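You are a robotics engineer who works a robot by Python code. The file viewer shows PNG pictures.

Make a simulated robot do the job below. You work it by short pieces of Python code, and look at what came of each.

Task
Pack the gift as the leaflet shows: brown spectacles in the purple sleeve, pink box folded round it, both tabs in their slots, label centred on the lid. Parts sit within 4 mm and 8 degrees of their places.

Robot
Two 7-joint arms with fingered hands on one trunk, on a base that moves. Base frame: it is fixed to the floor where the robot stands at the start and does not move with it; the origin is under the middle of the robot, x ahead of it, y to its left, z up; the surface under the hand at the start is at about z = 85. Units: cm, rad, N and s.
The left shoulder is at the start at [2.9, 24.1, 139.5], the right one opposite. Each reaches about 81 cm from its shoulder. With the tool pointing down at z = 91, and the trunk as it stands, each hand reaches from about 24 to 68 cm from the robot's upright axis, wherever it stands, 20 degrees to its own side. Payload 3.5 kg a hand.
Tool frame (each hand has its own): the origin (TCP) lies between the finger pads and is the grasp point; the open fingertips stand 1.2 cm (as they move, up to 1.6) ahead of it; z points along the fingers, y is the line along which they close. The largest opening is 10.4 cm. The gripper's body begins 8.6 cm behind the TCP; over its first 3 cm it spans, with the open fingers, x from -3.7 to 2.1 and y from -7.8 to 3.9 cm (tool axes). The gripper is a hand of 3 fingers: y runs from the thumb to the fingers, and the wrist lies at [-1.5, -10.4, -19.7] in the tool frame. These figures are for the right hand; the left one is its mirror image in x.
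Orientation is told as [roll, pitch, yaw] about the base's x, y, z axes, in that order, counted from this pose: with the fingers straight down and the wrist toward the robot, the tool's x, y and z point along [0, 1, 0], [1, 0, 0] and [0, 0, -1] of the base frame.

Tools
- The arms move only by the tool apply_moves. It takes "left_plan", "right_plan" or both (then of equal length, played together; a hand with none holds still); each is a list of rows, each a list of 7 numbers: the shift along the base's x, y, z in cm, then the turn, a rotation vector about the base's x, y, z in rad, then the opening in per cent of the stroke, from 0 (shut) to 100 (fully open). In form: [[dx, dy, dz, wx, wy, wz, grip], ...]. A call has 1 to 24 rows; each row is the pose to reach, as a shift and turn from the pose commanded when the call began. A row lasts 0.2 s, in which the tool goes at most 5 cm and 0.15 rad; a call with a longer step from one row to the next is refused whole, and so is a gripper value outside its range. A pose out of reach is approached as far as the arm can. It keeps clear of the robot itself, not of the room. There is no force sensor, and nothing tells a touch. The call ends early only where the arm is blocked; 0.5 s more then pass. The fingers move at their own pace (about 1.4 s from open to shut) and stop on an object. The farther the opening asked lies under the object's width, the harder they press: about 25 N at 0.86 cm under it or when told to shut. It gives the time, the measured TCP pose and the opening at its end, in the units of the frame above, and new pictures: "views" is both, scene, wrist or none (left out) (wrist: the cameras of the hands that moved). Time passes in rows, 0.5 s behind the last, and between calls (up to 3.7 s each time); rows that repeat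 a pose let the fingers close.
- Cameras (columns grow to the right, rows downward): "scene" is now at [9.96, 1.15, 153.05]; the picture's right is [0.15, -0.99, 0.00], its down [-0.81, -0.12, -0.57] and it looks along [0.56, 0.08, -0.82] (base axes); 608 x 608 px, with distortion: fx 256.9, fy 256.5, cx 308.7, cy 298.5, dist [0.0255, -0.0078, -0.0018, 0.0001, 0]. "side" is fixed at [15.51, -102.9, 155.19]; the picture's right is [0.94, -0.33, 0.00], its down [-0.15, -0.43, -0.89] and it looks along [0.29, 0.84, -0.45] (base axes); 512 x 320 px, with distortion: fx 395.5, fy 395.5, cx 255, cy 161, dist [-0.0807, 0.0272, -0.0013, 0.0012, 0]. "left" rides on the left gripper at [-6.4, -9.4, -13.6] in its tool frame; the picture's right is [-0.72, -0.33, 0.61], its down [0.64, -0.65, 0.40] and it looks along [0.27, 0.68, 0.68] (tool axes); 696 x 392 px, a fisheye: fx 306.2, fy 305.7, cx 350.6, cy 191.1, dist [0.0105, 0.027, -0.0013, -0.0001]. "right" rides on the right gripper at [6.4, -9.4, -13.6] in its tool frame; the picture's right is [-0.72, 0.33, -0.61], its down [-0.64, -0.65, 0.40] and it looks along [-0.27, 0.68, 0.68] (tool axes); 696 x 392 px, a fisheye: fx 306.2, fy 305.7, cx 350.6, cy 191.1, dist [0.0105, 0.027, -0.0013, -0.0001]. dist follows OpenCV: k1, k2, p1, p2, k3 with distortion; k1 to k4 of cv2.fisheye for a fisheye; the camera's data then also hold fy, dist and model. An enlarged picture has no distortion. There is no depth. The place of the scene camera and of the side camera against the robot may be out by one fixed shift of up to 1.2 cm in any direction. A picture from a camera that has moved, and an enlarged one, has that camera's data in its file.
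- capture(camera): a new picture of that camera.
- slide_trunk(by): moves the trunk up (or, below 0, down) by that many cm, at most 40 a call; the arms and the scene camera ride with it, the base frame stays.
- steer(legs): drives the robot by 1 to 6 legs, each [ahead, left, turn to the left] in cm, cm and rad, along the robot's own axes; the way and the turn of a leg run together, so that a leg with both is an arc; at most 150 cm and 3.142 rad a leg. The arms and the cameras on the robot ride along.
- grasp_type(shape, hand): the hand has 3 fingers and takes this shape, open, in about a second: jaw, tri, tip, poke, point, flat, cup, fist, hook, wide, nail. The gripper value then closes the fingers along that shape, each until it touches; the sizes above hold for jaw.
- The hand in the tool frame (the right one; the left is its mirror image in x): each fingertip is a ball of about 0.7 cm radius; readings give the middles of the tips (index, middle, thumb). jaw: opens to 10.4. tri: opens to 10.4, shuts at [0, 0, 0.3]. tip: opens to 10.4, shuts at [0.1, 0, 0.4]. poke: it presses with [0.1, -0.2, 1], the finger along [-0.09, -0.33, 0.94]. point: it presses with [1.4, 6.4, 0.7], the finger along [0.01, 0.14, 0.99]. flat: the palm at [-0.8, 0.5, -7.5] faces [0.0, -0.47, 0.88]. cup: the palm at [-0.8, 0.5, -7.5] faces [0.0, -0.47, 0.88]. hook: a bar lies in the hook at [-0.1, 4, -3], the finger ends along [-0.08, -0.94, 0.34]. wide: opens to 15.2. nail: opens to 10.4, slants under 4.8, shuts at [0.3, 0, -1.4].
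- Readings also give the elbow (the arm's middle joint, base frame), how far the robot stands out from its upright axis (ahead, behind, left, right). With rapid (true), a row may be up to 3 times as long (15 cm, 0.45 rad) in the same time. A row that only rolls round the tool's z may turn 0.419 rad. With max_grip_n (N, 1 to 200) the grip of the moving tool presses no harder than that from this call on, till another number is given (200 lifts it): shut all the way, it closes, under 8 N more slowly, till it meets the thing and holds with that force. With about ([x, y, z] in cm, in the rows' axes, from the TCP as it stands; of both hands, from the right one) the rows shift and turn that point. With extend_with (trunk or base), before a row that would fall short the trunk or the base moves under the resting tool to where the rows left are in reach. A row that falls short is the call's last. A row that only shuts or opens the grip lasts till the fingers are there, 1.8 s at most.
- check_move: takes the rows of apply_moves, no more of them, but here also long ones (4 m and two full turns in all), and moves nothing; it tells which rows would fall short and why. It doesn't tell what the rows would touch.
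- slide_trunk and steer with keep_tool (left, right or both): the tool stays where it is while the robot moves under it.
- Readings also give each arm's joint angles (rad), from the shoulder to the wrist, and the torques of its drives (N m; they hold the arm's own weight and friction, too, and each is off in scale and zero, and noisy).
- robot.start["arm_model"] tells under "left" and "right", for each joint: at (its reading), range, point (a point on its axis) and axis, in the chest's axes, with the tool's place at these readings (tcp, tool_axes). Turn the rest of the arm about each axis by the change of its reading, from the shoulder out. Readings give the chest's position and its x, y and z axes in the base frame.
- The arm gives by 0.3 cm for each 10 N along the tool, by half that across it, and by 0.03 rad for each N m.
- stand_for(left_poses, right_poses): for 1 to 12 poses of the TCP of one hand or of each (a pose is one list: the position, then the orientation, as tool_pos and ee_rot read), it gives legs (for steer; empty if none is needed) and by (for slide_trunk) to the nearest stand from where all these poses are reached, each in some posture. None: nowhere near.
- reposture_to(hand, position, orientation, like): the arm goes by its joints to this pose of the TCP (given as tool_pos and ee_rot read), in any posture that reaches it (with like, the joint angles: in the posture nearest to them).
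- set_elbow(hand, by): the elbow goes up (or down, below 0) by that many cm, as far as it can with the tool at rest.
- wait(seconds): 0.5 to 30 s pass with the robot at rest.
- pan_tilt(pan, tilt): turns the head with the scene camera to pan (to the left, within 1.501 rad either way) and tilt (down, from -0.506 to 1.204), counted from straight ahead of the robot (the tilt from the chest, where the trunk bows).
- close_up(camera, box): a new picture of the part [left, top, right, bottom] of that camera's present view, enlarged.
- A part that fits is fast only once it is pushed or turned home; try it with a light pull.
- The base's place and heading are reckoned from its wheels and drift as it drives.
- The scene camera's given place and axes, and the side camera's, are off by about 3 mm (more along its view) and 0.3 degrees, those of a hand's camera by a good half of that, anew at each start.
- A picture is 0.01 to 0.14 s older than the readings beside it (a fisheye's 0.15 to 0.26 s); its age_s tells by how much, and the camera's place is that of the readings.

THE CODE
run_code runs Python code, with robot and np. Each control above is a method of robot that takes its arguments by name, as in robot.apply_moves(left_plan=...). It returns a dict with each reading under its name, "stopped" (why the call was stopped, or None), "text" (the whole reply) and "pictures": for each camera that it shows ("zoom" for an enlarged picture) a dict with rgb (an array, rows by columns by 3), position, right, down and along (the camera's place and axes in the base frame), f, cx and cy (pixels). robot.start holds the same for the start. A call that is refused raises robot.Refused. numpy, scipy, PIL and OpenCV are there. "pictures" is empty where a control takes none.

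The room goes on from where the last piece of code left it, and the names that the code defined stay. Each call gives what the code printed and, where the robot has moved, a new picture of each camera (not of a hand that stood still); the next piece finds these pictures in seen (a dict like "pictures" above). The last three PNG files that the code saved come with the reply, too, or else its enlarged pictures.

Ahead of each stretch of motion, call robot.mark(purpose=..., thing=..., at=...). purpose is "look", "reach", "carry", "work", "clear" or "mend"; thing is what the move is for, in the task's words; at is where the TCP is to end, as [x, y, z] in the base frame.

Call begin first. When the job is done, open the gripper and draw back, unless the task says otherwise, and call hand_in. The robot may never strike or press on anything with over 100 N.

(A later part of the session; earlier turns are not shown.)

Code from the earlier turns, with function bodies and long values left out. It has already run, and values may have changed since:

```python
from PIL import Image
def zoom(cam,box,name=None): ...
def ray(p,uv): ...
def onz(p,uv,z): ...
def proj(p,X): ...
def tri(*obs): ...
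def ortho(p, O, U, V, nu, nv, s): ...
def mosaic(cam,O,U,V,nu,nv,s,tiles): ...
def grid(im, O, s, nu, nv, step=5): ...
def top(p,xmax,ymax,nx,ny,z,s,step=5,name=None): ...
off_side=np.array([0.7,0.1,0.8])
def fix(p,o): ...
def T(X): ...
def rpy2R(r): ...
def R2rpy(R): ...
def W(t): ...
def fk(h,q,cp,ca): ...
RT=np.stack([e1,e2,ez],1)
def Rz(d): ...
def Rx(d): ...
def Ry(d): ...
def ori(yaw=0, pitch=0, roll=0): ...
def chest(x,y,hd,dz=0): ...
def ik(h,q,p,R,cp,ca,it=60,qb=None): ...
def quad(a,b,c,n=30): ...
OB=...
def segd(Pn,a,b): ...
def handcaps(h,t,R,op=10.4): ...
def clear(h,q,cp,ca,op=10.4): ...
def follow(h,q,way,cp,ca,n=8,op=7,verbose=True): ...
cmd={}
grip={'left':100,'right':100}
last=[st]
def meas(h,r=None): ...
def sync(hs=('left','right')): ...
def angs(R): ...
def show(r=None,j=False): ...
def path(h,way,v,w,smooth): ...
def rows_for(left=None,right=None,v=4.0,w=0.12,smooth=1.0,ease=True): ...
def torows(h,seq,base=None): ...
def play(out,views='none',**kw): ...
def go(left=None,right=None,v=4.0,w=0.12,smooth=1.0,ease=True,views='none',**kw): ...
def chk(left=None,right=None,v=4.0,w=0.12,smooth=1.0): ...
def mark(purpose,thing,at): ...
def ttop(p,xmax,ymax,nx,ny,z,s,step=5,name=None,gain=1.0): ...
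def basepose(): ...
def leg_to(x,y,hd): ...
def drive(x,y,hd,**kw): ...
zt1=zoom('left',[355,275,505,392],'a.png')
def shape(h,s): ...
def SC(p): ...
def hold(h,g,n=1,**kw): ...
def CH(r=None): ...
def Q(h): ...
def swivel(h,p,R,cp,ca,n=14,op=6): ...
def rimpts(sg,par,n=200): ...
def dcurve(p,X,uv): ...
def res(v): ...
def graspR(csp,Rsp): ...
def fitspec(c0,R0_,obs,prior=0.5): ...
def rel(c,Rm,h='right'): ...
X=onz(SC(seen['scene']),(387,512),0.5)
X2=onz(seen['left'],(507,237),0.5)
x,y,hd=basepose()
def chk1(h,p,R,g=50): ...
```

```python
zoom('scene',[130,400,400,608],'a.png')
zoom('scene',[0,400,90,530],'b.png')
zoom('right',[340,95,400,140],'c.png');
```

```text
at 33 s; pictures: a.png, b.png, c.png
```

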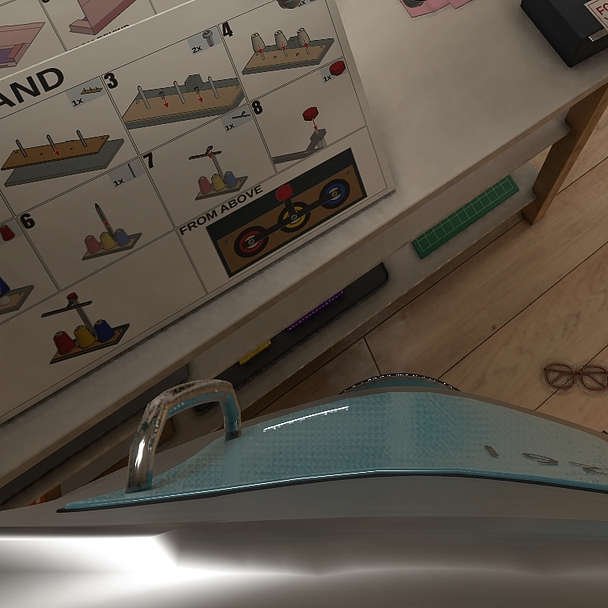

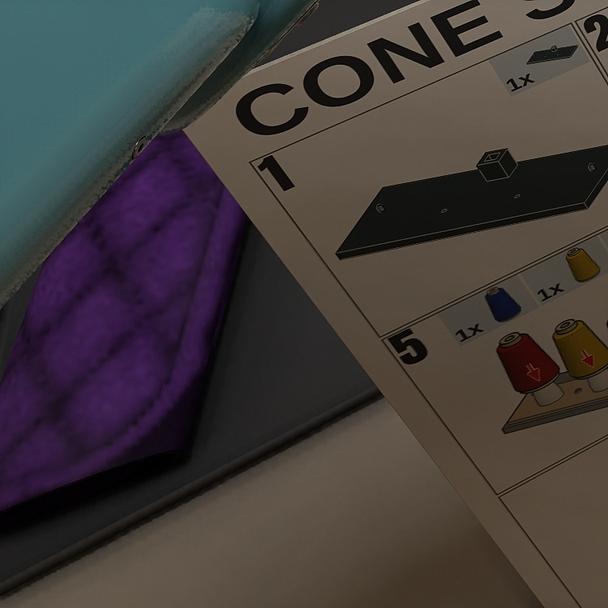

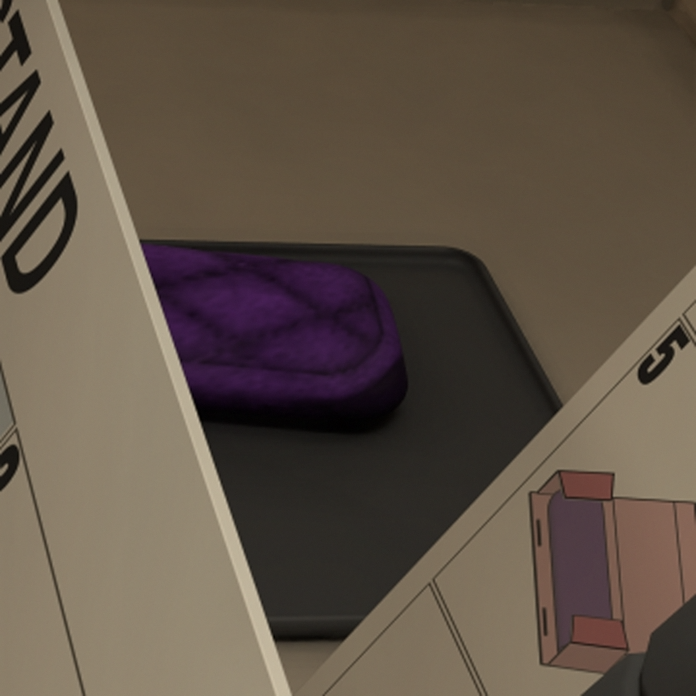

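```python
x,y,hd=basepose()
park=np.array([x,y,121.0])+Rz(hd)@np.array([42,-25,0])
wl=[([55,27,121],ori(-97),80),([67,42,119],ori(-78),90),([69.5,61,118],ori(-76),100),([65,80,116],ori(-94),100)]
wr=[([50,8,122],ori(hd+70,0,20),40),(park,ori(hd),70)]
c=chk(left=wl,right=wr)
cp,ca=CH(); follow('left',Q('left'),[(w[0],w[1]) for w in wl],cp,ca,op=10)
if 'every row is in reach' in c['text']:
    mark('reach','purple sleeve',[65,80,116])
    # the right hand gets out of the way first within the same motion
    o=rows_for(left=wl,v=4.2); n=len(o['left']); o2=rows_for(right=wr,v=4.5,w=0.13); m=len(o2['right']); print(n,m)
    L=[(cmd['left'][0],cmd['left'][1],grip['left'])]*4+o['left']; Rr=o2['right']+[o2['right'][-1]]*(len(L)-m)
    r=play({'left':L,'right':Rr}); show(j=True)
```

```text
20 rows: every row is in reach
left fingertips at the last pose, as now bent (base frame): [[75.8, 64.9, 116.0], [77.7, 69.0, 121.0], [77.7, 73.0, 116.1]]
right fingertips at the last pose, as now bent (base frame): [[34.5, -11.0, 120.6], [33.2, -12.2, 120.7], [33.3, -10.8, 120.7]]
   left [ 55.  27. 121.] [ 0.93  0.65 -0.63  1.95  1.33 -1.54 -0.19] err 0.00 elb [ 52.48  60.33 125.9 ] clr 8.2 ('ftip', 'cone')
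   left [ 67.  42. 119.] [ 0.69  1.03 -0.37  1.79  1.45 -1.4  -0.38] err 0.00 elb [ 49.08  71.93 128.21] clr 7.7 ('ftip', 'cone')
   left [ 69.5  61.  118. ] [-0.13  1.37  0.32  1.56  1.87 -1.31 -0.9 ] err 0.00 elb [ 42.37  81.02 134.1 ] clr 10.1 ('ftip', 'gift')
   left [ 65.  80. 116.] [-0.33  1.31  0.7   0.99  1.83 -1.84 -1.72] err 0.00 elb [ 40.67  81.88 133.18] clr 10.7 ('ftip', 'gift')
20 15
t 38.6 stopped None base [11.4  37.05] -30.2 chest z 139.77
  left [ 65.1   80.11 116.29] [-94.25  -0.11   0.06] w 9.0 err [0.1  0.11 0.29] 0.005 elb [ 40.69  81.53 132.57]
     q [-0.25  1.28  0.68  0.99  1.77 -1.88 -1.71] tq [ 3.88 14.64  4.72  1.78  0.58 -0.18  0.05] tips [[0.03, 5.79, 0.23], [0.87, -0.32, -4.8], [-0.04, -5.91, 0.12]]
  right [ 35.18  -5.68 121.05] [-30.19  -0.23   0.29] w 7.23 err [0.09 0.03 0.05] 0.006 elb [  2.32 -13.75 129.53]
     q [ 0.89  0.98 -0.71  2.29  0.88 -1.66  0.97] tq [ 9.41  3.38  5.12  0.93 -0.43  0.31  0.01] tips [[0.64, 4.33, 0.39], [-1.13, 4.3, 0.41], [0.0, -4.4, 0.27]]
at 39 s; pictures: scene, right, left, side
```

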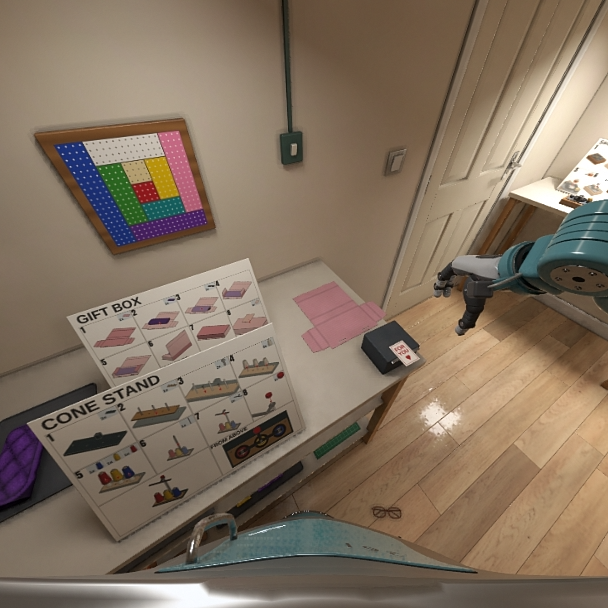

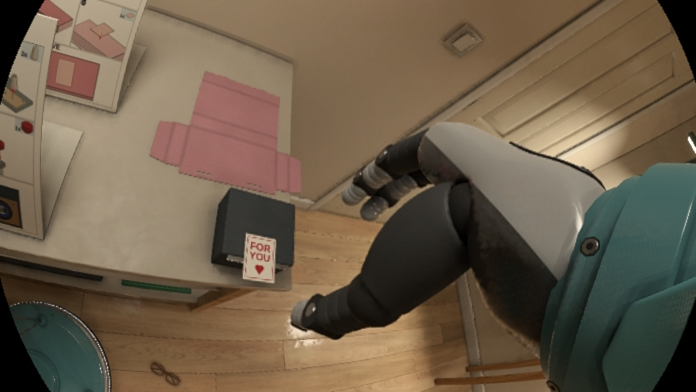

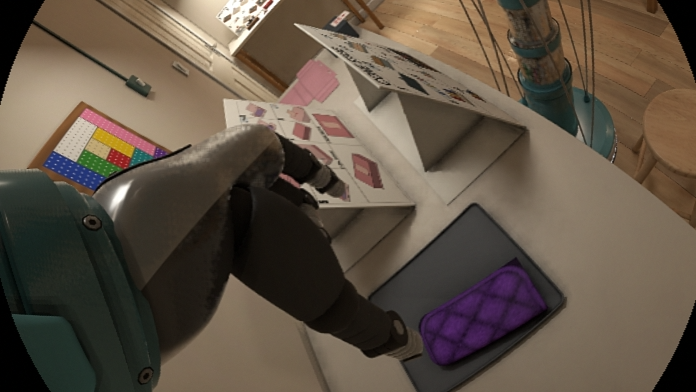

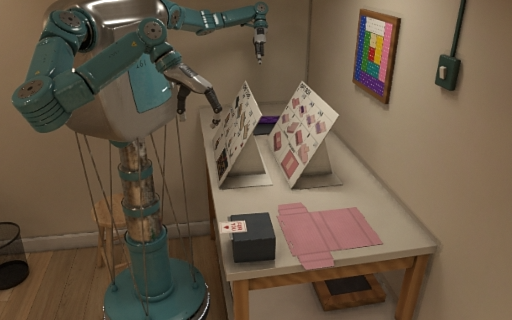

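```python
zv1=zoom('left',[410,235,560,385],'a.png')
LF={}
for k,b in {'2':[135,300,185,345],'3':[175,285,225,330],'4':[210,270,260,315],'8':[225,300,275,345]}.items(): LF[k]=SC(zoom('scene',b))
ttop(zv1,80,90,26,18,87,36,2,'b.png',1.8)
shape('left','jaw')
mark('reach','purple sleeve',[65,80,97])
r=robot.slide_trunk(by=-19); last[0]=r; sync(); show(j=True); print(r['text'])
```

```text
left jaw 9.44 [[-0.53, 5.68, 0.34], [1.05, 5.1, 0.49], [-0.05, -5.98, 0.14]] None
t 48.6 stopped None base [11.4  37.06] -30.2 chest z 120.7
  left [65.14 80.18 97.22] [-94.02  -0.4   -0.57] w 9.8 err [0. 0. 0.] 0.000 elb [ 42.19  79.84 111.27]
     q [-0.22  1.18  0.93  1.08  1.62 -2.01 -1.69] tq [ 2.77 13.11  4.09  2.23  0.43 -0.01 -0.04] tips [[-0.53, 5.68, 0.34], [1.1, 5.86, 0.43], [-0.05, -5.98, 0.14]]
  right [ 35.04  -5.67 102.14] [-30.19  -0.17   0.29] w 7.23 err [0. 0. 0.] 0.000 elb [  4.31 -14.64 108.07]
     q [ 0.83  0.96 -0.5   2.44  0.87 -1.79  0.97] tq [ 7.46  4.28  4.32  0.57 -0.49  0.46  0.  ] tips [[0.64, 4.33, 0.39], [-1.13, 4.3, 0.41], [0.0, -4.4, 0.27]]
t: 48.6
left_tool_pos: [76.88, 69.0, 97.22]
left_ee_rot: [-0.01, 0.007, -1.798]
left_gripper_width: 9.8
left_shape: jaw
left_fingertips: [[-0.53, 5.68, 0.34], [1.1, 5.86, 0.43], [-0.05, -5.98, 0.14]]
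left_joint angles: [-0.22, 1.182, 0.934, 1.082, 1.625, -2.012, -1.691]
left_joint torques: [2.77, 13.11, 4.09, 2.23, 0.43, -0.01, -0.04]
left_elbow: [54.16, 72.26, 111.27]
right_tool_pos: [33.72, -11.08, 102.14]
right_ee_rot: [0.005, 0.003, -0.684]
right_gripper_width: 7.23
right_shape: jaw
right_fingertips: [[0.64, 4.33, 0.39], [-1.13, 4.3, 0.41], [0.0, -4.4, 0.27]]
right_joint angles: [0.829, 0.956, -0.499, 2.436, 0.871, -1.787, 0.967]
right_joint torques: [7.46, 4.28, 4.32, 0.57, -0.49, 0.46, 0.0]
right_elbow: [1.97, -15.13, 108.07]
trunk travel left (down, up): [-30.1, 45.3]
robot x, y, heading: [17.06, 34.82, -0.685]
stands out: [49.4, 24.0, 80.5, 55.2]
chest position: [20.33, 32.02, 120.7]
chest axes: [[0.7678, -0.6281, -0.1264], [0.6332, 0.774, 0.0], [0.0978, -0.0801, 0.992]]
head pan, tilt: [0.0, 0.801]
at 49 s; pictures: scene, right, left, side, a.png, b.png
```

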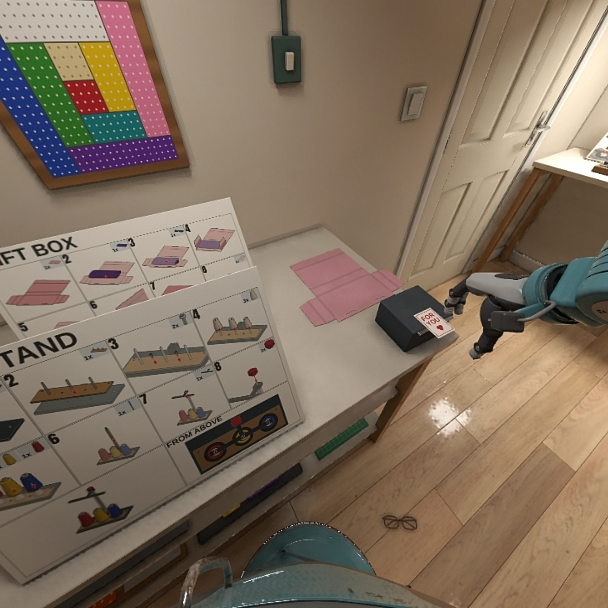

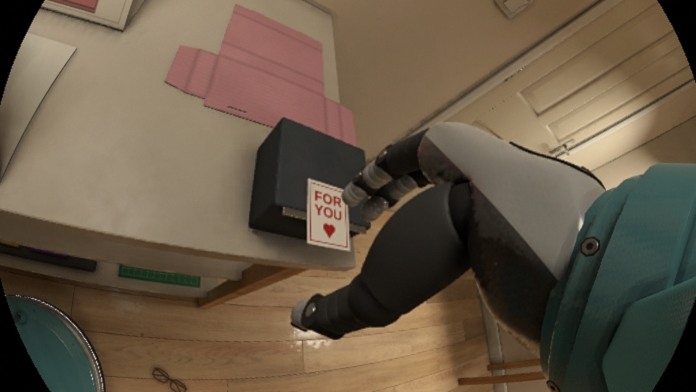

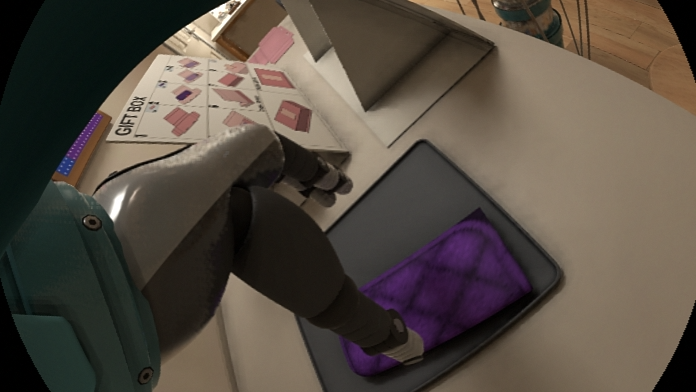

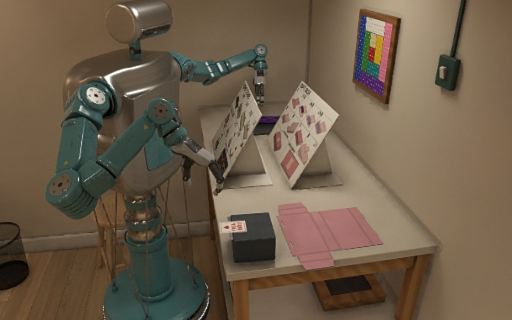

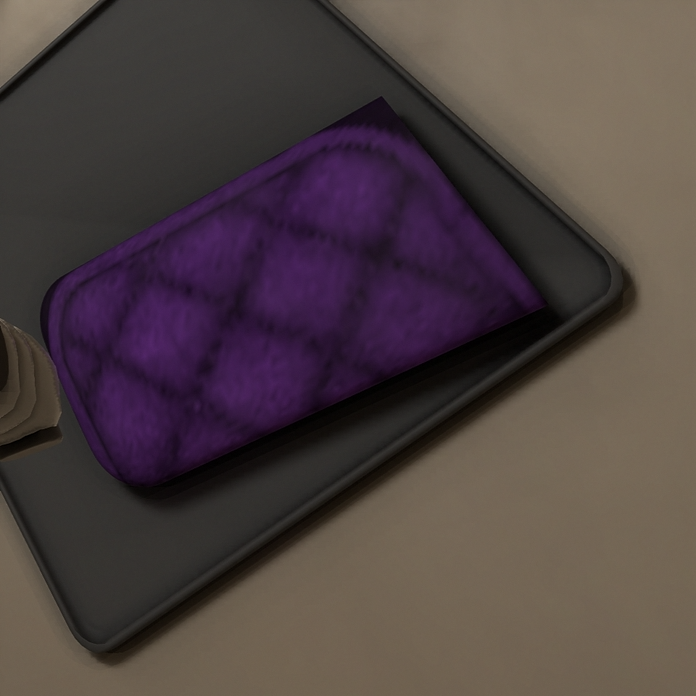

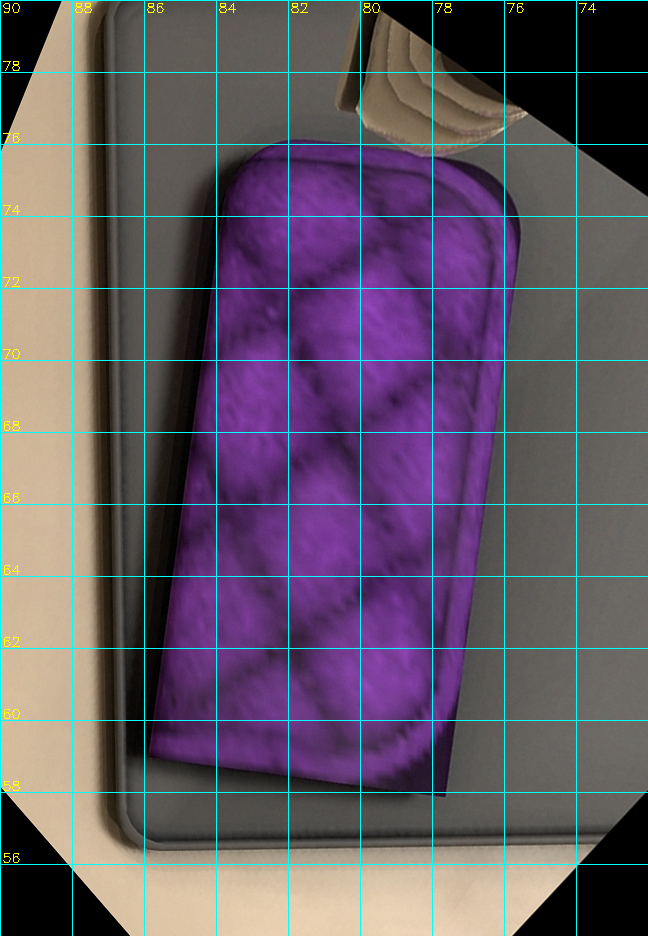

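```python
zv2=zoom('left',[330,190,560,392],'a.png')
x,y,hd=basepose()
def lowest(h,pos_xy,R,zs):
    for z in zs:
        s=robot.stand_for(**{h+'_poses':[list(W([pos_xy[0],pos_xy[1],z]))+list(R2rpy(RT@R))]})
        if s['legs'] is not None: return z,s['legs'],s['by']
for R,n in ((ori(hd,-27,0),'wrist over tcp'),(ori(hd-90,-27,0),'yaw-90'),(ori(hd-90,-48,0),'scoop42'),(ori(hd-150,-48,0),'scoop42 fwd')):
    print(n,lowest('left',(0,-30),R,[0.5,3,5,7,8,9,10,11,12,13,14,15,16,18]))
```

```text
wrist over tcp (13, [[0.0, -82.5, 0.0]], -30.0)
yaw-90 (13, [[0.0, -82.5, 0.0]], -30.0)
scoop42 (14, [[0.0, -82.5, 0.0], [0.0, 0.0, -0.262]], -30.0)
scoop42 fwd (14, [[0.0, -90.0, 0.0]], -30.0)
at 49 s; pictures: scene, side, a.png
```

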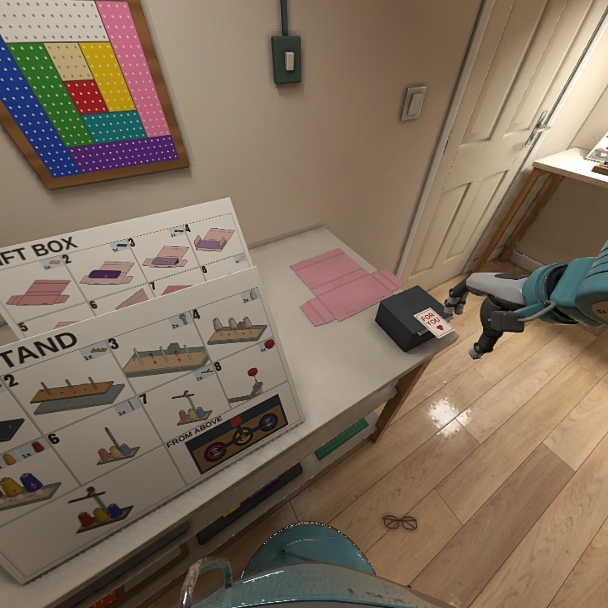

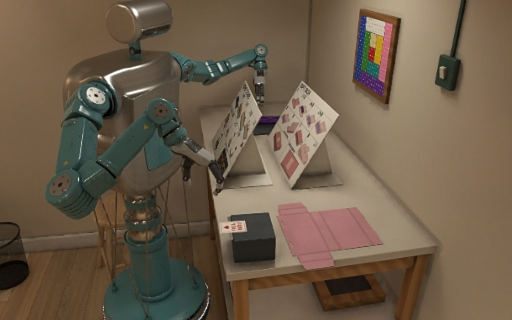

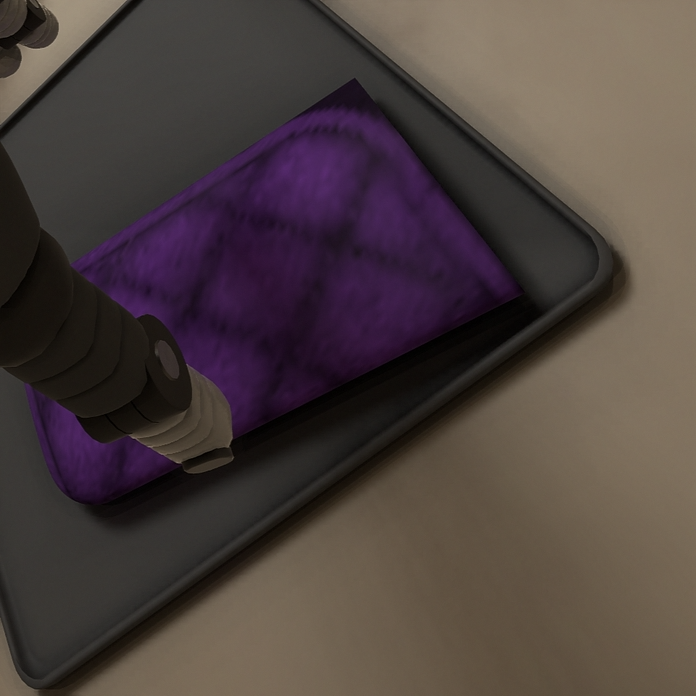

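```python
for n,o in [('mouthR',[(zv1,(382,97)),(zv2,(356,78)),(zt1,(570,479))]),('mouthL',[(zv1,(545,307)),(zv2,(523,295))]),('cross',[(zv1,(370,256)),(zv2,(333,250))]),('cross2',[(zv1,(232,312)),(zv2,(182,312))]),('tray',[(zv1,(622,278)),(zv2,(610,262))])]:
    X,e=tri(*o); print(n,T(X),e)
ims=[]
for z in (87.0,88.2):
    a=ttop(zv1,78,88,22,14,z,36,0,None,2.2); b=ttop(zv2,78,88,22,14,z,36,0,None,2.2); c=ttop(zt1,78,88,22,14,z,36,0,None,2.2)
    ims.append(grid(np.stack([a[...,2],b[...,2],c[...,2]],-1),(78,88),36,14,22,2))
Image.fromarray(np.hstack(ims)).save('a.png')
zoom('side',[250,108,290,140],'b.png');
```

```text
mouthR [57.96 77.77 86.76] [0.15 0.18 0.16]
mouthL [59.23 85.59 83.69] [0.11 0.11]
cross [62.64 81.73 86.26] [0.21 0.21]
cross2 [67.71 81.12 88.84] [0.17 0.17]
tray [56.41 85.84 80.79] [0.1 0.1]
at 49 s; pictures: a.png, b.png
```

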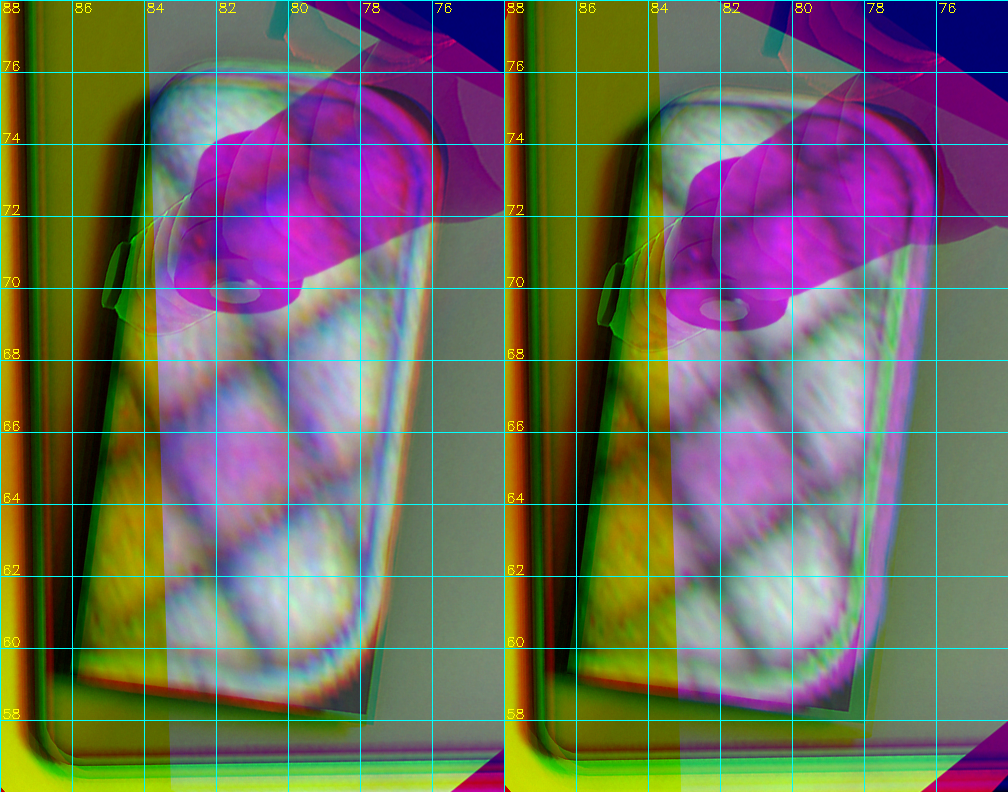

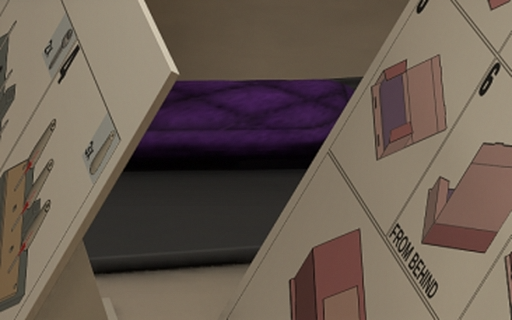

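```python
Rg=ori(-97.4); pg=np.array([66.8,80.75,87.1])
wl=[([66.7,80.75,91],Rg,91),(pg,Rg,91)]
c=chk(left=wl,v=2.5)
if 'every row is in reach' in c['text']:
    mark('reach','purple sleeve',pg)
    r=go(left=wl,v=2.5,max_grip_n=12); show(j=True)
    zoom('left',[290,140,540,392],'a.png')
```

```text
7 rows: every row is in reach
left fingertips at the last pose, as now bent (base frame): [[76.4, 63.9, 86.8], [77.9, 63.3, 86.7], [80.2, 75.0, 87.0]]
t 50.3 stopped None base [11.4  37.05] -30.2 chest z 120.68
  left [66.62 80.77 87.01] [-97.51   0.29   0.23] w 9.48 err [-0.18  0.02 -0.09] 0.007 elb [ 44.66  78.78 111.44]
  right [ 35.06  -5.76 102.01] [-30.19  -0.23   0.29] w 7.23 err [ 0.02 -0.09 -0.13] 0.001 elb [  4.31 -14.64 108.07]
t 50.3 stopped None base [11.4  37.05] -30.2 chest z 120.68
  left [66.62 80.77 87.01] [-97.51   0.29   0.23] w 9.48 err [-0.18  0.02 -0.09] 0.007 elb [ 44.66  78.78 111.44]
     q [-0.02  1.25  0.3   0.73  1.82 -1.74 -2.05] tq [ 2.63 14.47  4.15  1.74  0.44 -0.25  0.06] tips [[-0.66, 5.35, 0.36], [1.11, 5.44, 0.38], [-0.08, -5.58, 0.29]]
  right [ 35.06  -5.76 102.01] [-30.19  -0.23   0.29] w 7.23 err [ 0.02 -0.09 -0.13] 0.001 elb [  4.31 -14.64 108.07]
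     q [ 0.83  0.96 -0.5   2.44  0.87 -1.78  0.96] tq [ 7.6   4.56  4.63  0.83 -0.42  0.41 -0.01] tips [[0.64, 4.33, 0.39], [-1.13, 4.3, 0.41], [0.0, -4.4, 0.27]]
at 50 s; pictures: scene, left, side, a.png
```

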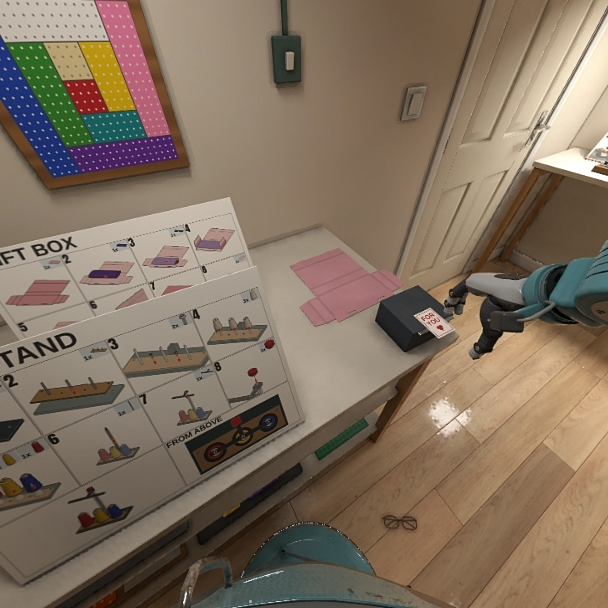

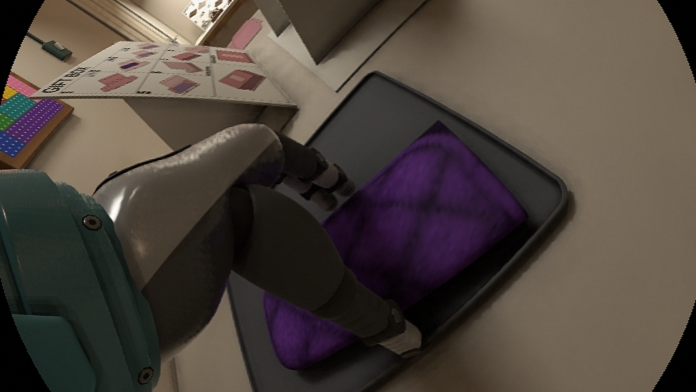

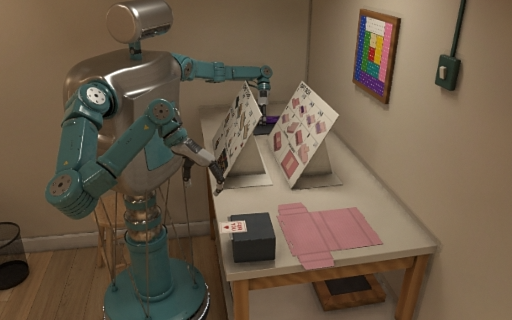

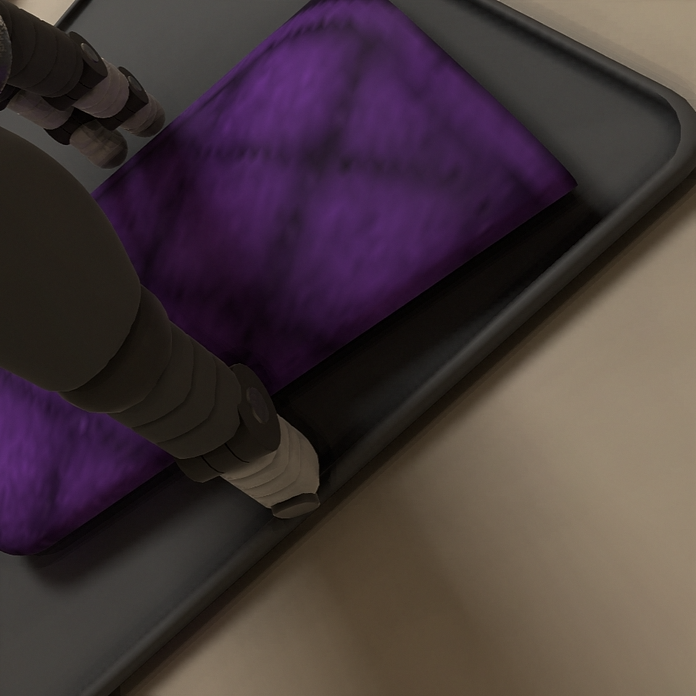

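```python
r=hold('left',0,2,max_grip_n=12)
zv3=zoom('left',[290,100,560,370],'a.png')
mark('carry','purple sleeve',[66,80.3,91])
r=go(left=[([66.3,80.5,91],None,0)],v=1.2); show(j=True)
zv4=zoom('left',[290,100,560,370],'b.png'); zoom('side',[245,100,295,140],'c.png');
```

```text
t 51.6 stopped None base [11.4  37.05] -30.2 chest z 120.68
  left [66.62 80.77 87.04] [-97.51   0.29   0.23] w 8.54 err [-0.18  0.02 -0.06] 0.007 elb [ 44.66  78.78 111.44]
     q [-0.02  1.25  0.3   0.73  1.82 -1.74 -2.05] tq [ 3.12 14.83  3.98  1.38  0.48 -0.31  0.  ] tips [[-0.61, 4.69, 0.45], [1.06, 4.27, 0.38], [-0.02, -5.5, 0.34]]
  right [ 35.05  -5.76 102.  ] [-30.19  -0.23   0.29] w 7.23 err [ 0.01 -0.09 -0.14] 0.001 elb [  4.31 -14.64 108.07]
     q [ 0.83  0.96 -0.5   2.44  0.87 -1.78  0.96] tq [ 7.85  4.59  4.61  0.96 -0.42  0.36  0.01] tips [[0.64, 4.33, 0.39], [-1.13, 4.3, 0.41], [0.0, -4.4, 0.27]]
t 53.4 stopped None base [11.4  37.05] -30.2 chest z 120.76
  left [66.16 80.46 90.94] [-97.51   0.29   0.23] w 8.59 err [-0.14 -0.04 -0.06] 0.007 elb [ 43.32  80.13 112.92]
  right [ 35.04  -5.76 102.  ] [-30.19  -0.23   0.29] w 7.23 err [ 0.   -0.09 -0.14] 0.001 elb [  4.68 -14.66 107.93]
t 53.4 stopped None base [11.4  37.05] -30.2 chest z 120.76
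  left [66.16 80.46 90.94] [-97.51   0.29   0.23] w 8.59 err [-0.14 -0.04 -0.06] 0.007 elb [ 43.32  80.13 112.92]
     q [-0.29  1.28  0.59  0.89  1.87 -1.78 -1.94] tq [ 2.97 13.98  4.54  1.33  0.61 -0.17 -0.01] tips [[-0.59, 4.34, 0.48], [1.06, 4.27, 0.38], [-0.04, -5.06, 0.41]]
  right [ 35.04  -5.76 102.  ] [-30.19  -0.23   0.29] w 7.23 err [ 0.   -0.09 -0.14] 0.001 elb [  4.68 -14.66 107.93]
     q [ 0.83  0.96 -0.5   2.44  0.87 -1.79  0.97] tq [ 7.95  4.16  4.48  0.85 -0.43  0.41  0.01] tips [[0.64, 4.33, 0.39], [-1.13, 4.3, 0.41], [0.0, -4.4, 0.27]]
at 53 s; pictures: scene, left, side, a.png, b.png, c.png
```

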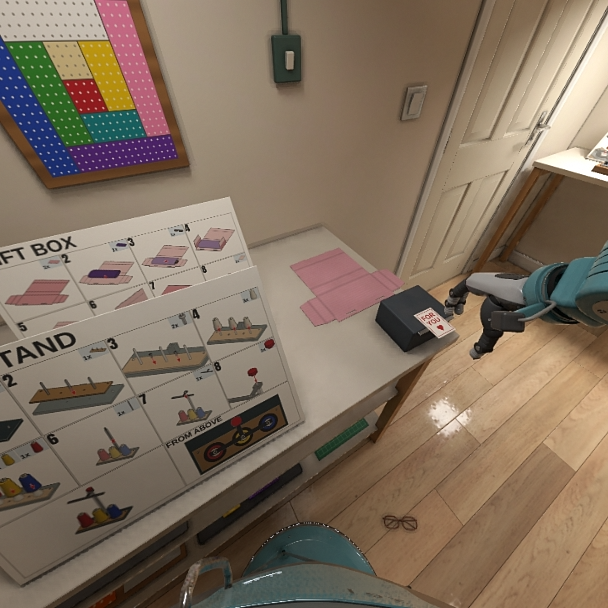

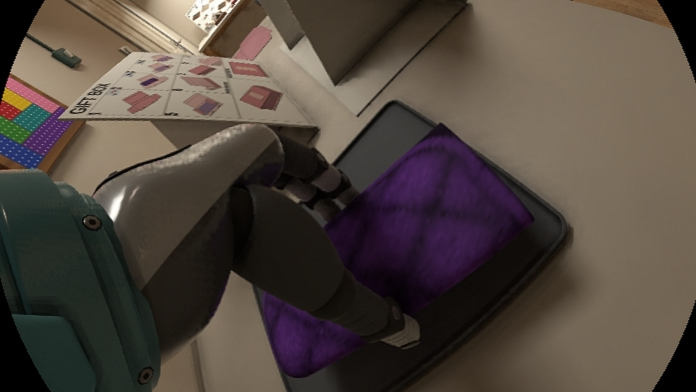

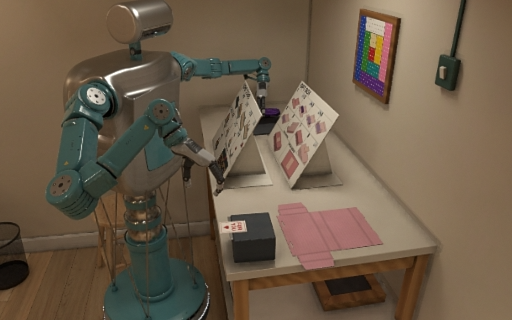

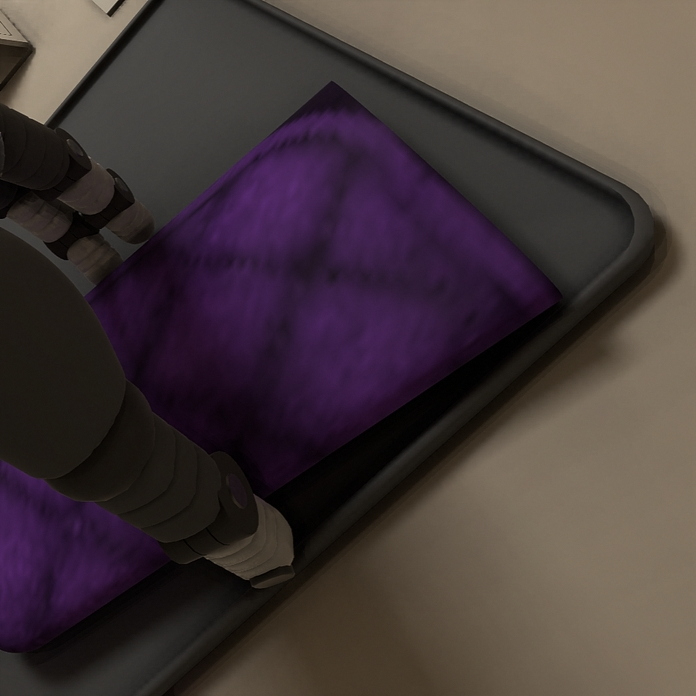

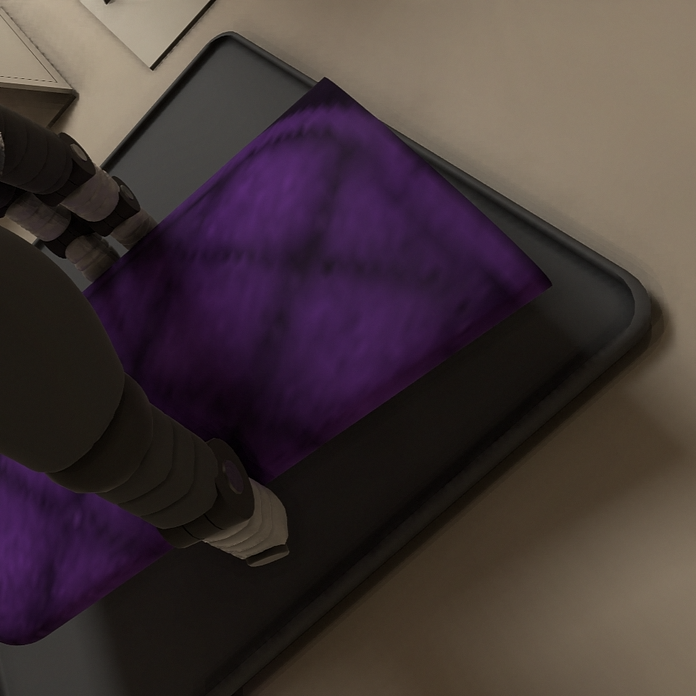

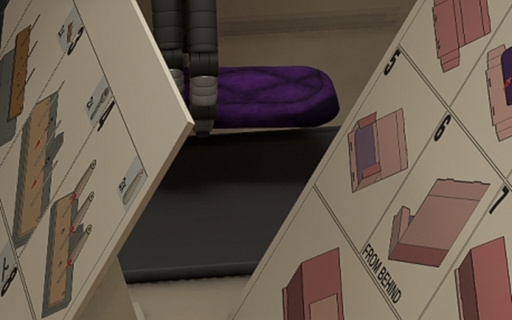

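```python
wl=[([62,80,98],ori(-88),0)]
c=chk(left=wl,v=3)
if 'every row is in reach' in c['text']:
    mark('carry','purple sleeve',[30.6,57,98])
    r=go(left=wl,v=3,max_grip_n=15); show(j=True)
    zv5=zoom('left',[290,100,560,370],'a.png')
    tp=np.array(r['left_fingertips'])
    if 9.0<tp[0,1]-tp[2,1]<9.8:
        l1=Rz(30.2)@np.array([-18.5-11.4,27-37.05,0]); l2=Rz(30.2)@np.array([-1.5,-13,0])
        r=robot.steer(legs=[[float(l1[0]),float(l1[1]),0],[float(l2[0]),float(l2[1]),0]]); last[0]=r; sync(); show(j=True)
        zv6=zoom('left',[290,100,560,370],'b.png')
```

```text
5 rows: every row is in reach
left fingertips at the last pose, as now bent (base frame): [[72.5, 65.0, 97.5], [74.2, 64.8, 97.6], [74.3, 74.3, 97.6]]
t 54.9 stopped None base [11.4  37.05] -30.2 chest z 120.72
  left [61.95 79.97 98.01] [-88.12   0.17   0.63] w 8.41 err [-0.05 -0.03  0.01] 0.012 elb [ 36.41  82.62 112.34]
  right [ 35.04  -5.76 102.  ] [-30.19  -0.23   0.29] w 7.23 err [ 0.   -0.09 -0.14] 0.001 elb [  4.61 -14.5  108.  ]
t 54.9 stopped None base [11.4  37.05] -30.2 chest z 120.72
  left [61.95 79.97 98.01] [-88.12   0.17   0.63] w 8.41 err [-0.05 -0.03  0.01] 0.012 elb [ 36.41  82.62 112.34]
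     q [-0.69  1.1   1.23  1.31  1.84 -1.85 -1.56] tq [ 0.83 10.06  5.31  1.73  0.67 -0.12 -0.01] tips [[-0.59, 4.34, 0.48], [1.06, 4.27, 0.38], [0.05, -5.21, 0.39]]
  right [ 35.04  -5.76 102.  ] [-30.19  -0.23   0.29] w 7.23 err [ 0.   -0.09 -0.14] 0.001 elb [  4.61 -14.5  108.  ]
     q [ 0.83  0.96 -0.5   2.44  0.87 -1.78  0.96] tq [ 8.21  4.41  4.56  0.95 -0.43  0.38  0.02] tips [[0.64, 4.33, 0.39], [-1.13, 4.3, 0.41], [0.0, -4.4, 0.27]]
t 58.3 stopped None base [-21.27  13.43] -30.3 chest z 120.71
  left [29.51 56.5  97.99] [-88.12   0.34   0.52] w 8.39 err [0. 0. 0.] 0.000 elb [  4.65  59.18 112.08]
     q [-0.69  1.1   1.23  1.31  1.84 -1.85 -1.56] tq [ 0.7  10.05  5.44  1.77  0.57  0.02  0.03] tips [[-0.59, 4.34, 0.48], [1.06, 4.27, 0.38], [-0.04, -5.05, 0.37]]
  right [  3.05 -29.1  102.14] [-29.96  -0.11   0.34] w 7.23 err [0. 0. 0.] 0.000 elb [-27.9  -37.88 107.71]
     q [ 0.83  0.96 -0.5   2.44  0.87 -1.78  0.96] tq [ 8.08  4.47  4.53  0.99 -0.45  0.34  0.02] tips [[0.64, 4.33, 0.39], [-1.13, 4.3, 0.41], [0.0, -4.4, 0.27]]
at 58 s; pictures: scene, right, left, side, a.png, b.png
```

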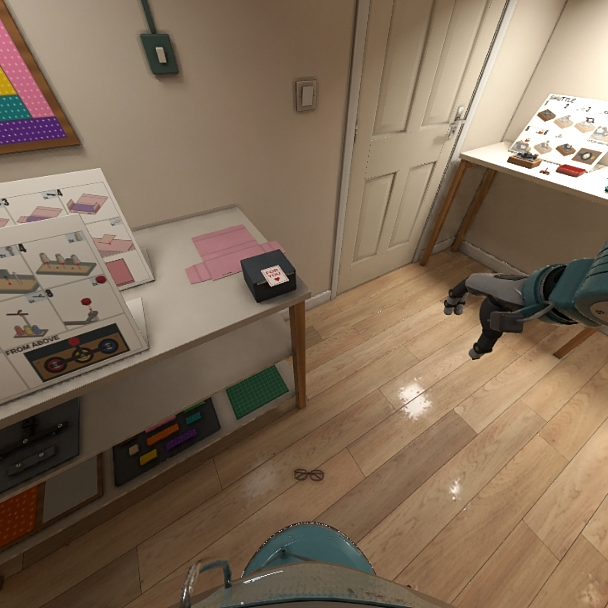

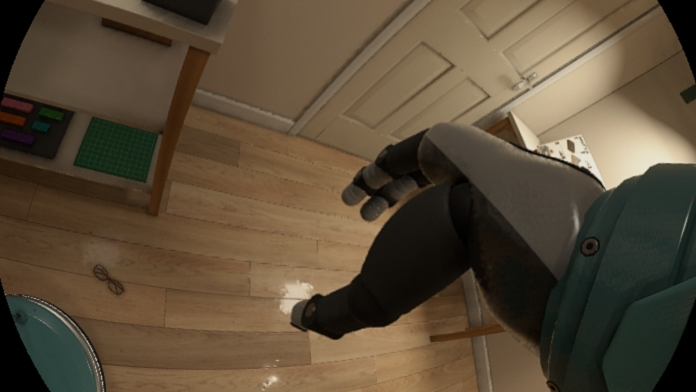

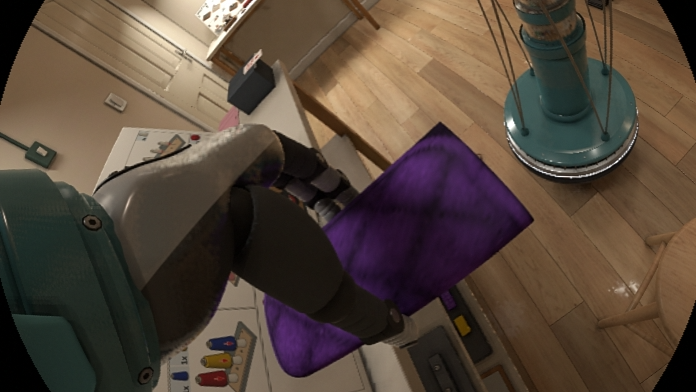

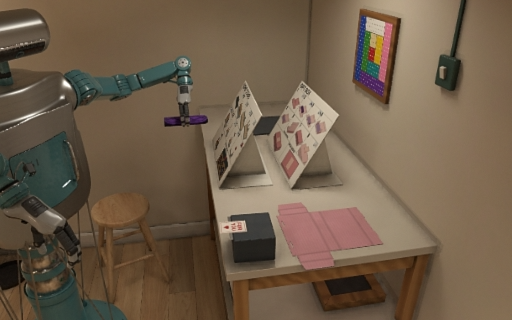

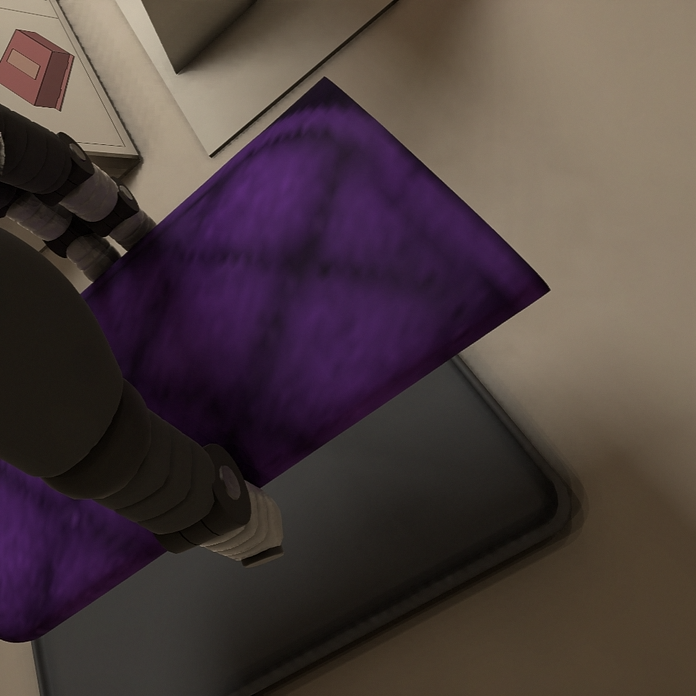

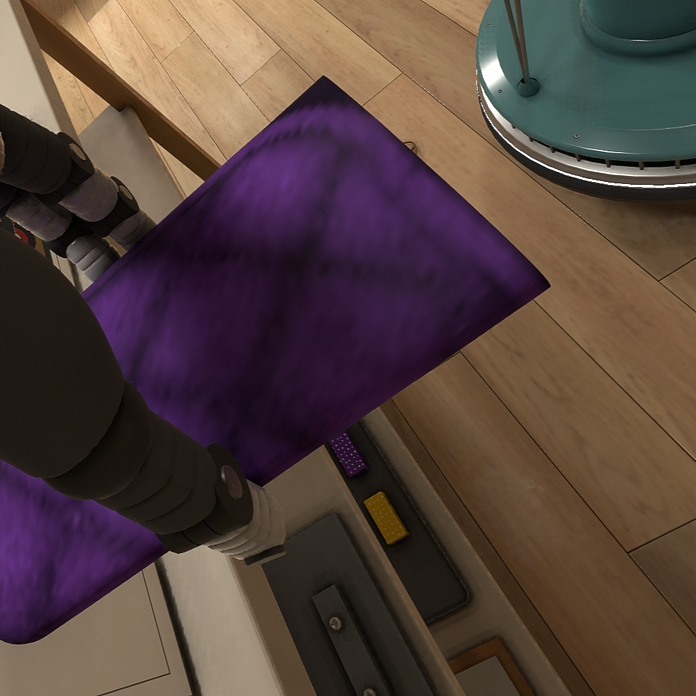

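```python
zp=fix(zoom('side',[155,103,215,140],'a.png'),off_side)
ttop(SC(seen['scene']),70,40,45,75,85,13,5,'b.png',1.3)
zfl=zoom('right',[70,170,220,320]); ttop(zfl,55,10,55,40,0.0,16,5,'c.png',1.6);
```

```text
at 58 s; pictures: a.png, b.png, c.png
```

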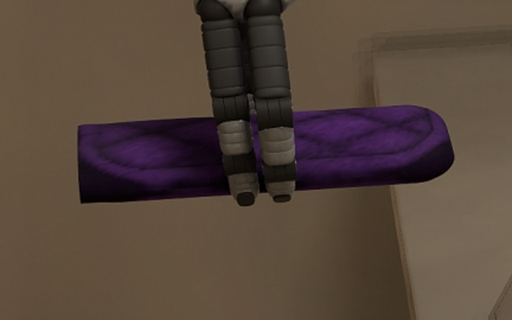

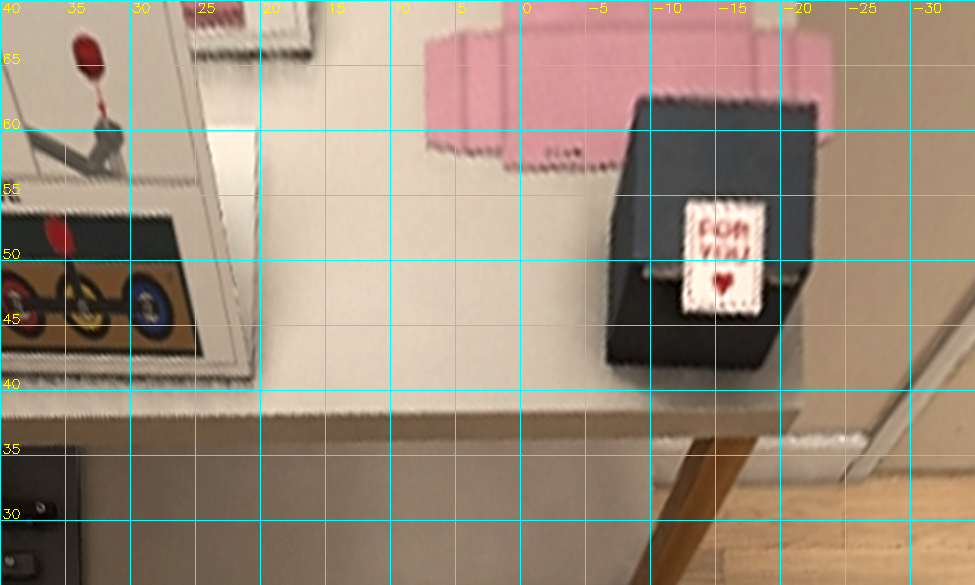

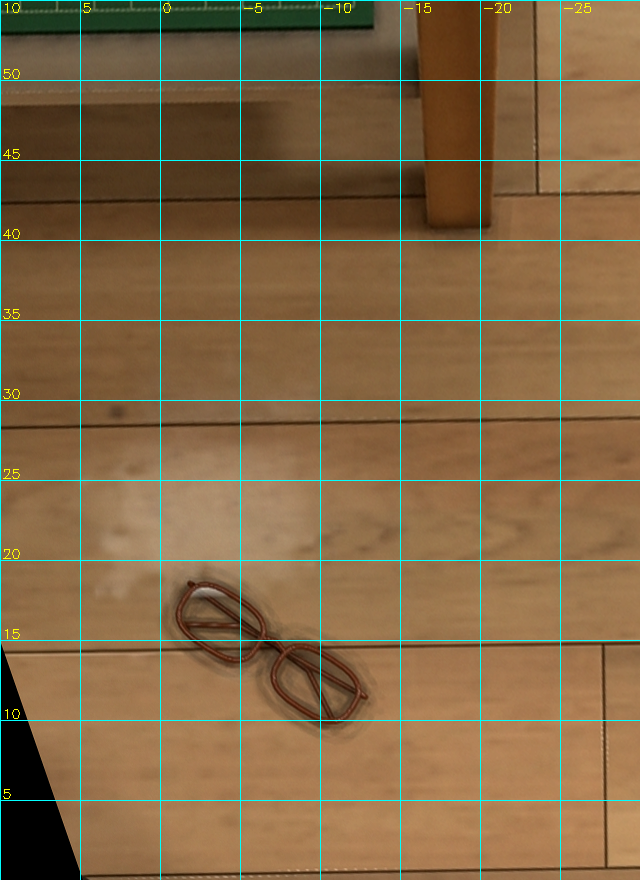

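```python
OB['cone']=quad([56.8,62.4,111.4],[56.4,20.2,111.4],[41.2,20.4,85],45)
OB['table']=np.vstack([quad([38.4,60,85],[38.4,-21.5,85],[60,-21.5,85],60),quad([38.4,60,82],[38.4,-21.5,82],[40,-21.5,76],60)])
Rset=ori(65)
wl=[([33,40,99],ori(-35),0),([38,18,96],ori(35),0),([42.3,8.3,91],Rset,0),([42.3,8.3,86.5],Rset,0)]
c=chk(left=wl,v=3.5,w=0.13); cp,ca=CH()
q=follow('left',Q('left'),[(w[0],w[1]) for w in wl],cp,ca,op=8)
G=np.array([35.6,11,86.3]); Rn=ori(-25,90)
print(Rn)
w2=[([41,9,93],Rset),([32,13,95],ori(30,35)),([27,15,89],ori(-20,80)),(G-6*Rn[:,2],Rn),(G,Rn)]
q=follow('left',q,w2,cp,ca,op=6)
```

```text
24 rows: left hand would fall short: row 20, 21, 22, 23, 24 (row 20: joint 1, 2 at its end (1 is at the shoulder); short by 1.1 cm and 0.052 rad; another posture of the arm reaches the last pose; with extend_with the robot looks for a place from which the rows are in reach)
left fingertips at the last pose, as now bent (base frame): [[46.1, 4.8, 86.0], [44.7, 5.8, 86.1], [40.3, -2.6, 86.1]]
   left [33. 40. 99.] [-0.72  1.    1.11  2.14  1.37 -1.26 -0.04] err 0.00 elb [  1.51  59.15 110.08] clr 9.3 ('ftip', 'cone')
   left [38. 18. 96.] [-0.97  2.36  0.79  1.97  1.2  -1.46  2.32] err 0.00 elb [ 24.93  37.61 129.01] clr 3.6 ('ftip', 'cone')
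   left [42.3  8.3 91. ] [-1.15  2.57  0.9   1.25  1.55 -1.56  2.53] err 17.07 elb [ 26.31  30.68 126.38] clr -1.0 ('ftip', 'cone')
   left [42.3  8.3 86.5] [-1.15  2.57  0.83  1.23  1.56 -1.45  2.57] err 21.21 elb [ 26.34  30.8  126.2 ] clr -2.1 ('fing', 'cone')
[[ 0.42  0.    0.91]
 [ 0.91 -0.   -0.42]
 [ 0.    1.   -0.  ]]
   left [41.  9. 93.] [-1.15  2.57  0.94  1.33  1.54 -1.61  2.55] err 13.31 elb [ 26.29  30.63 126.47] clr -1.8 ('fing', 'cone')
   left [32. 13. 95.] [-1.15  2.57  0.8   2.08  1.04 -2.01  2.91] err 15.29 elb [ 26.36  30.84 126.13] clr 1.5 ('ftip', 'cone')
   left [27. 15. 89.] [-1.15  2.57  1.07  1.96 -1.93 -2.01  0.23] err 94.48 elb [ 26.22  30.48 126.8 ] clr 7.0 ('ftip', 'cone')
   left [30.16 13.54 86.3 ] [-1.15  2.57  0.62  1.84 -1.97 -2.01  1.13] err 86.33 elb [ 26.43  31.17 125.76] clr 16.2 ('wrist', 'table')
   left [35.6 11.  86.3] [-1.15  2.54  0.59  1.85 -1.46 -2.01  1.83] err 69.06 elb [ 26.44  32.14 125.56] clr 15.3 ('wrist', 'cone')
at 58 s; pictures: scene, side
```

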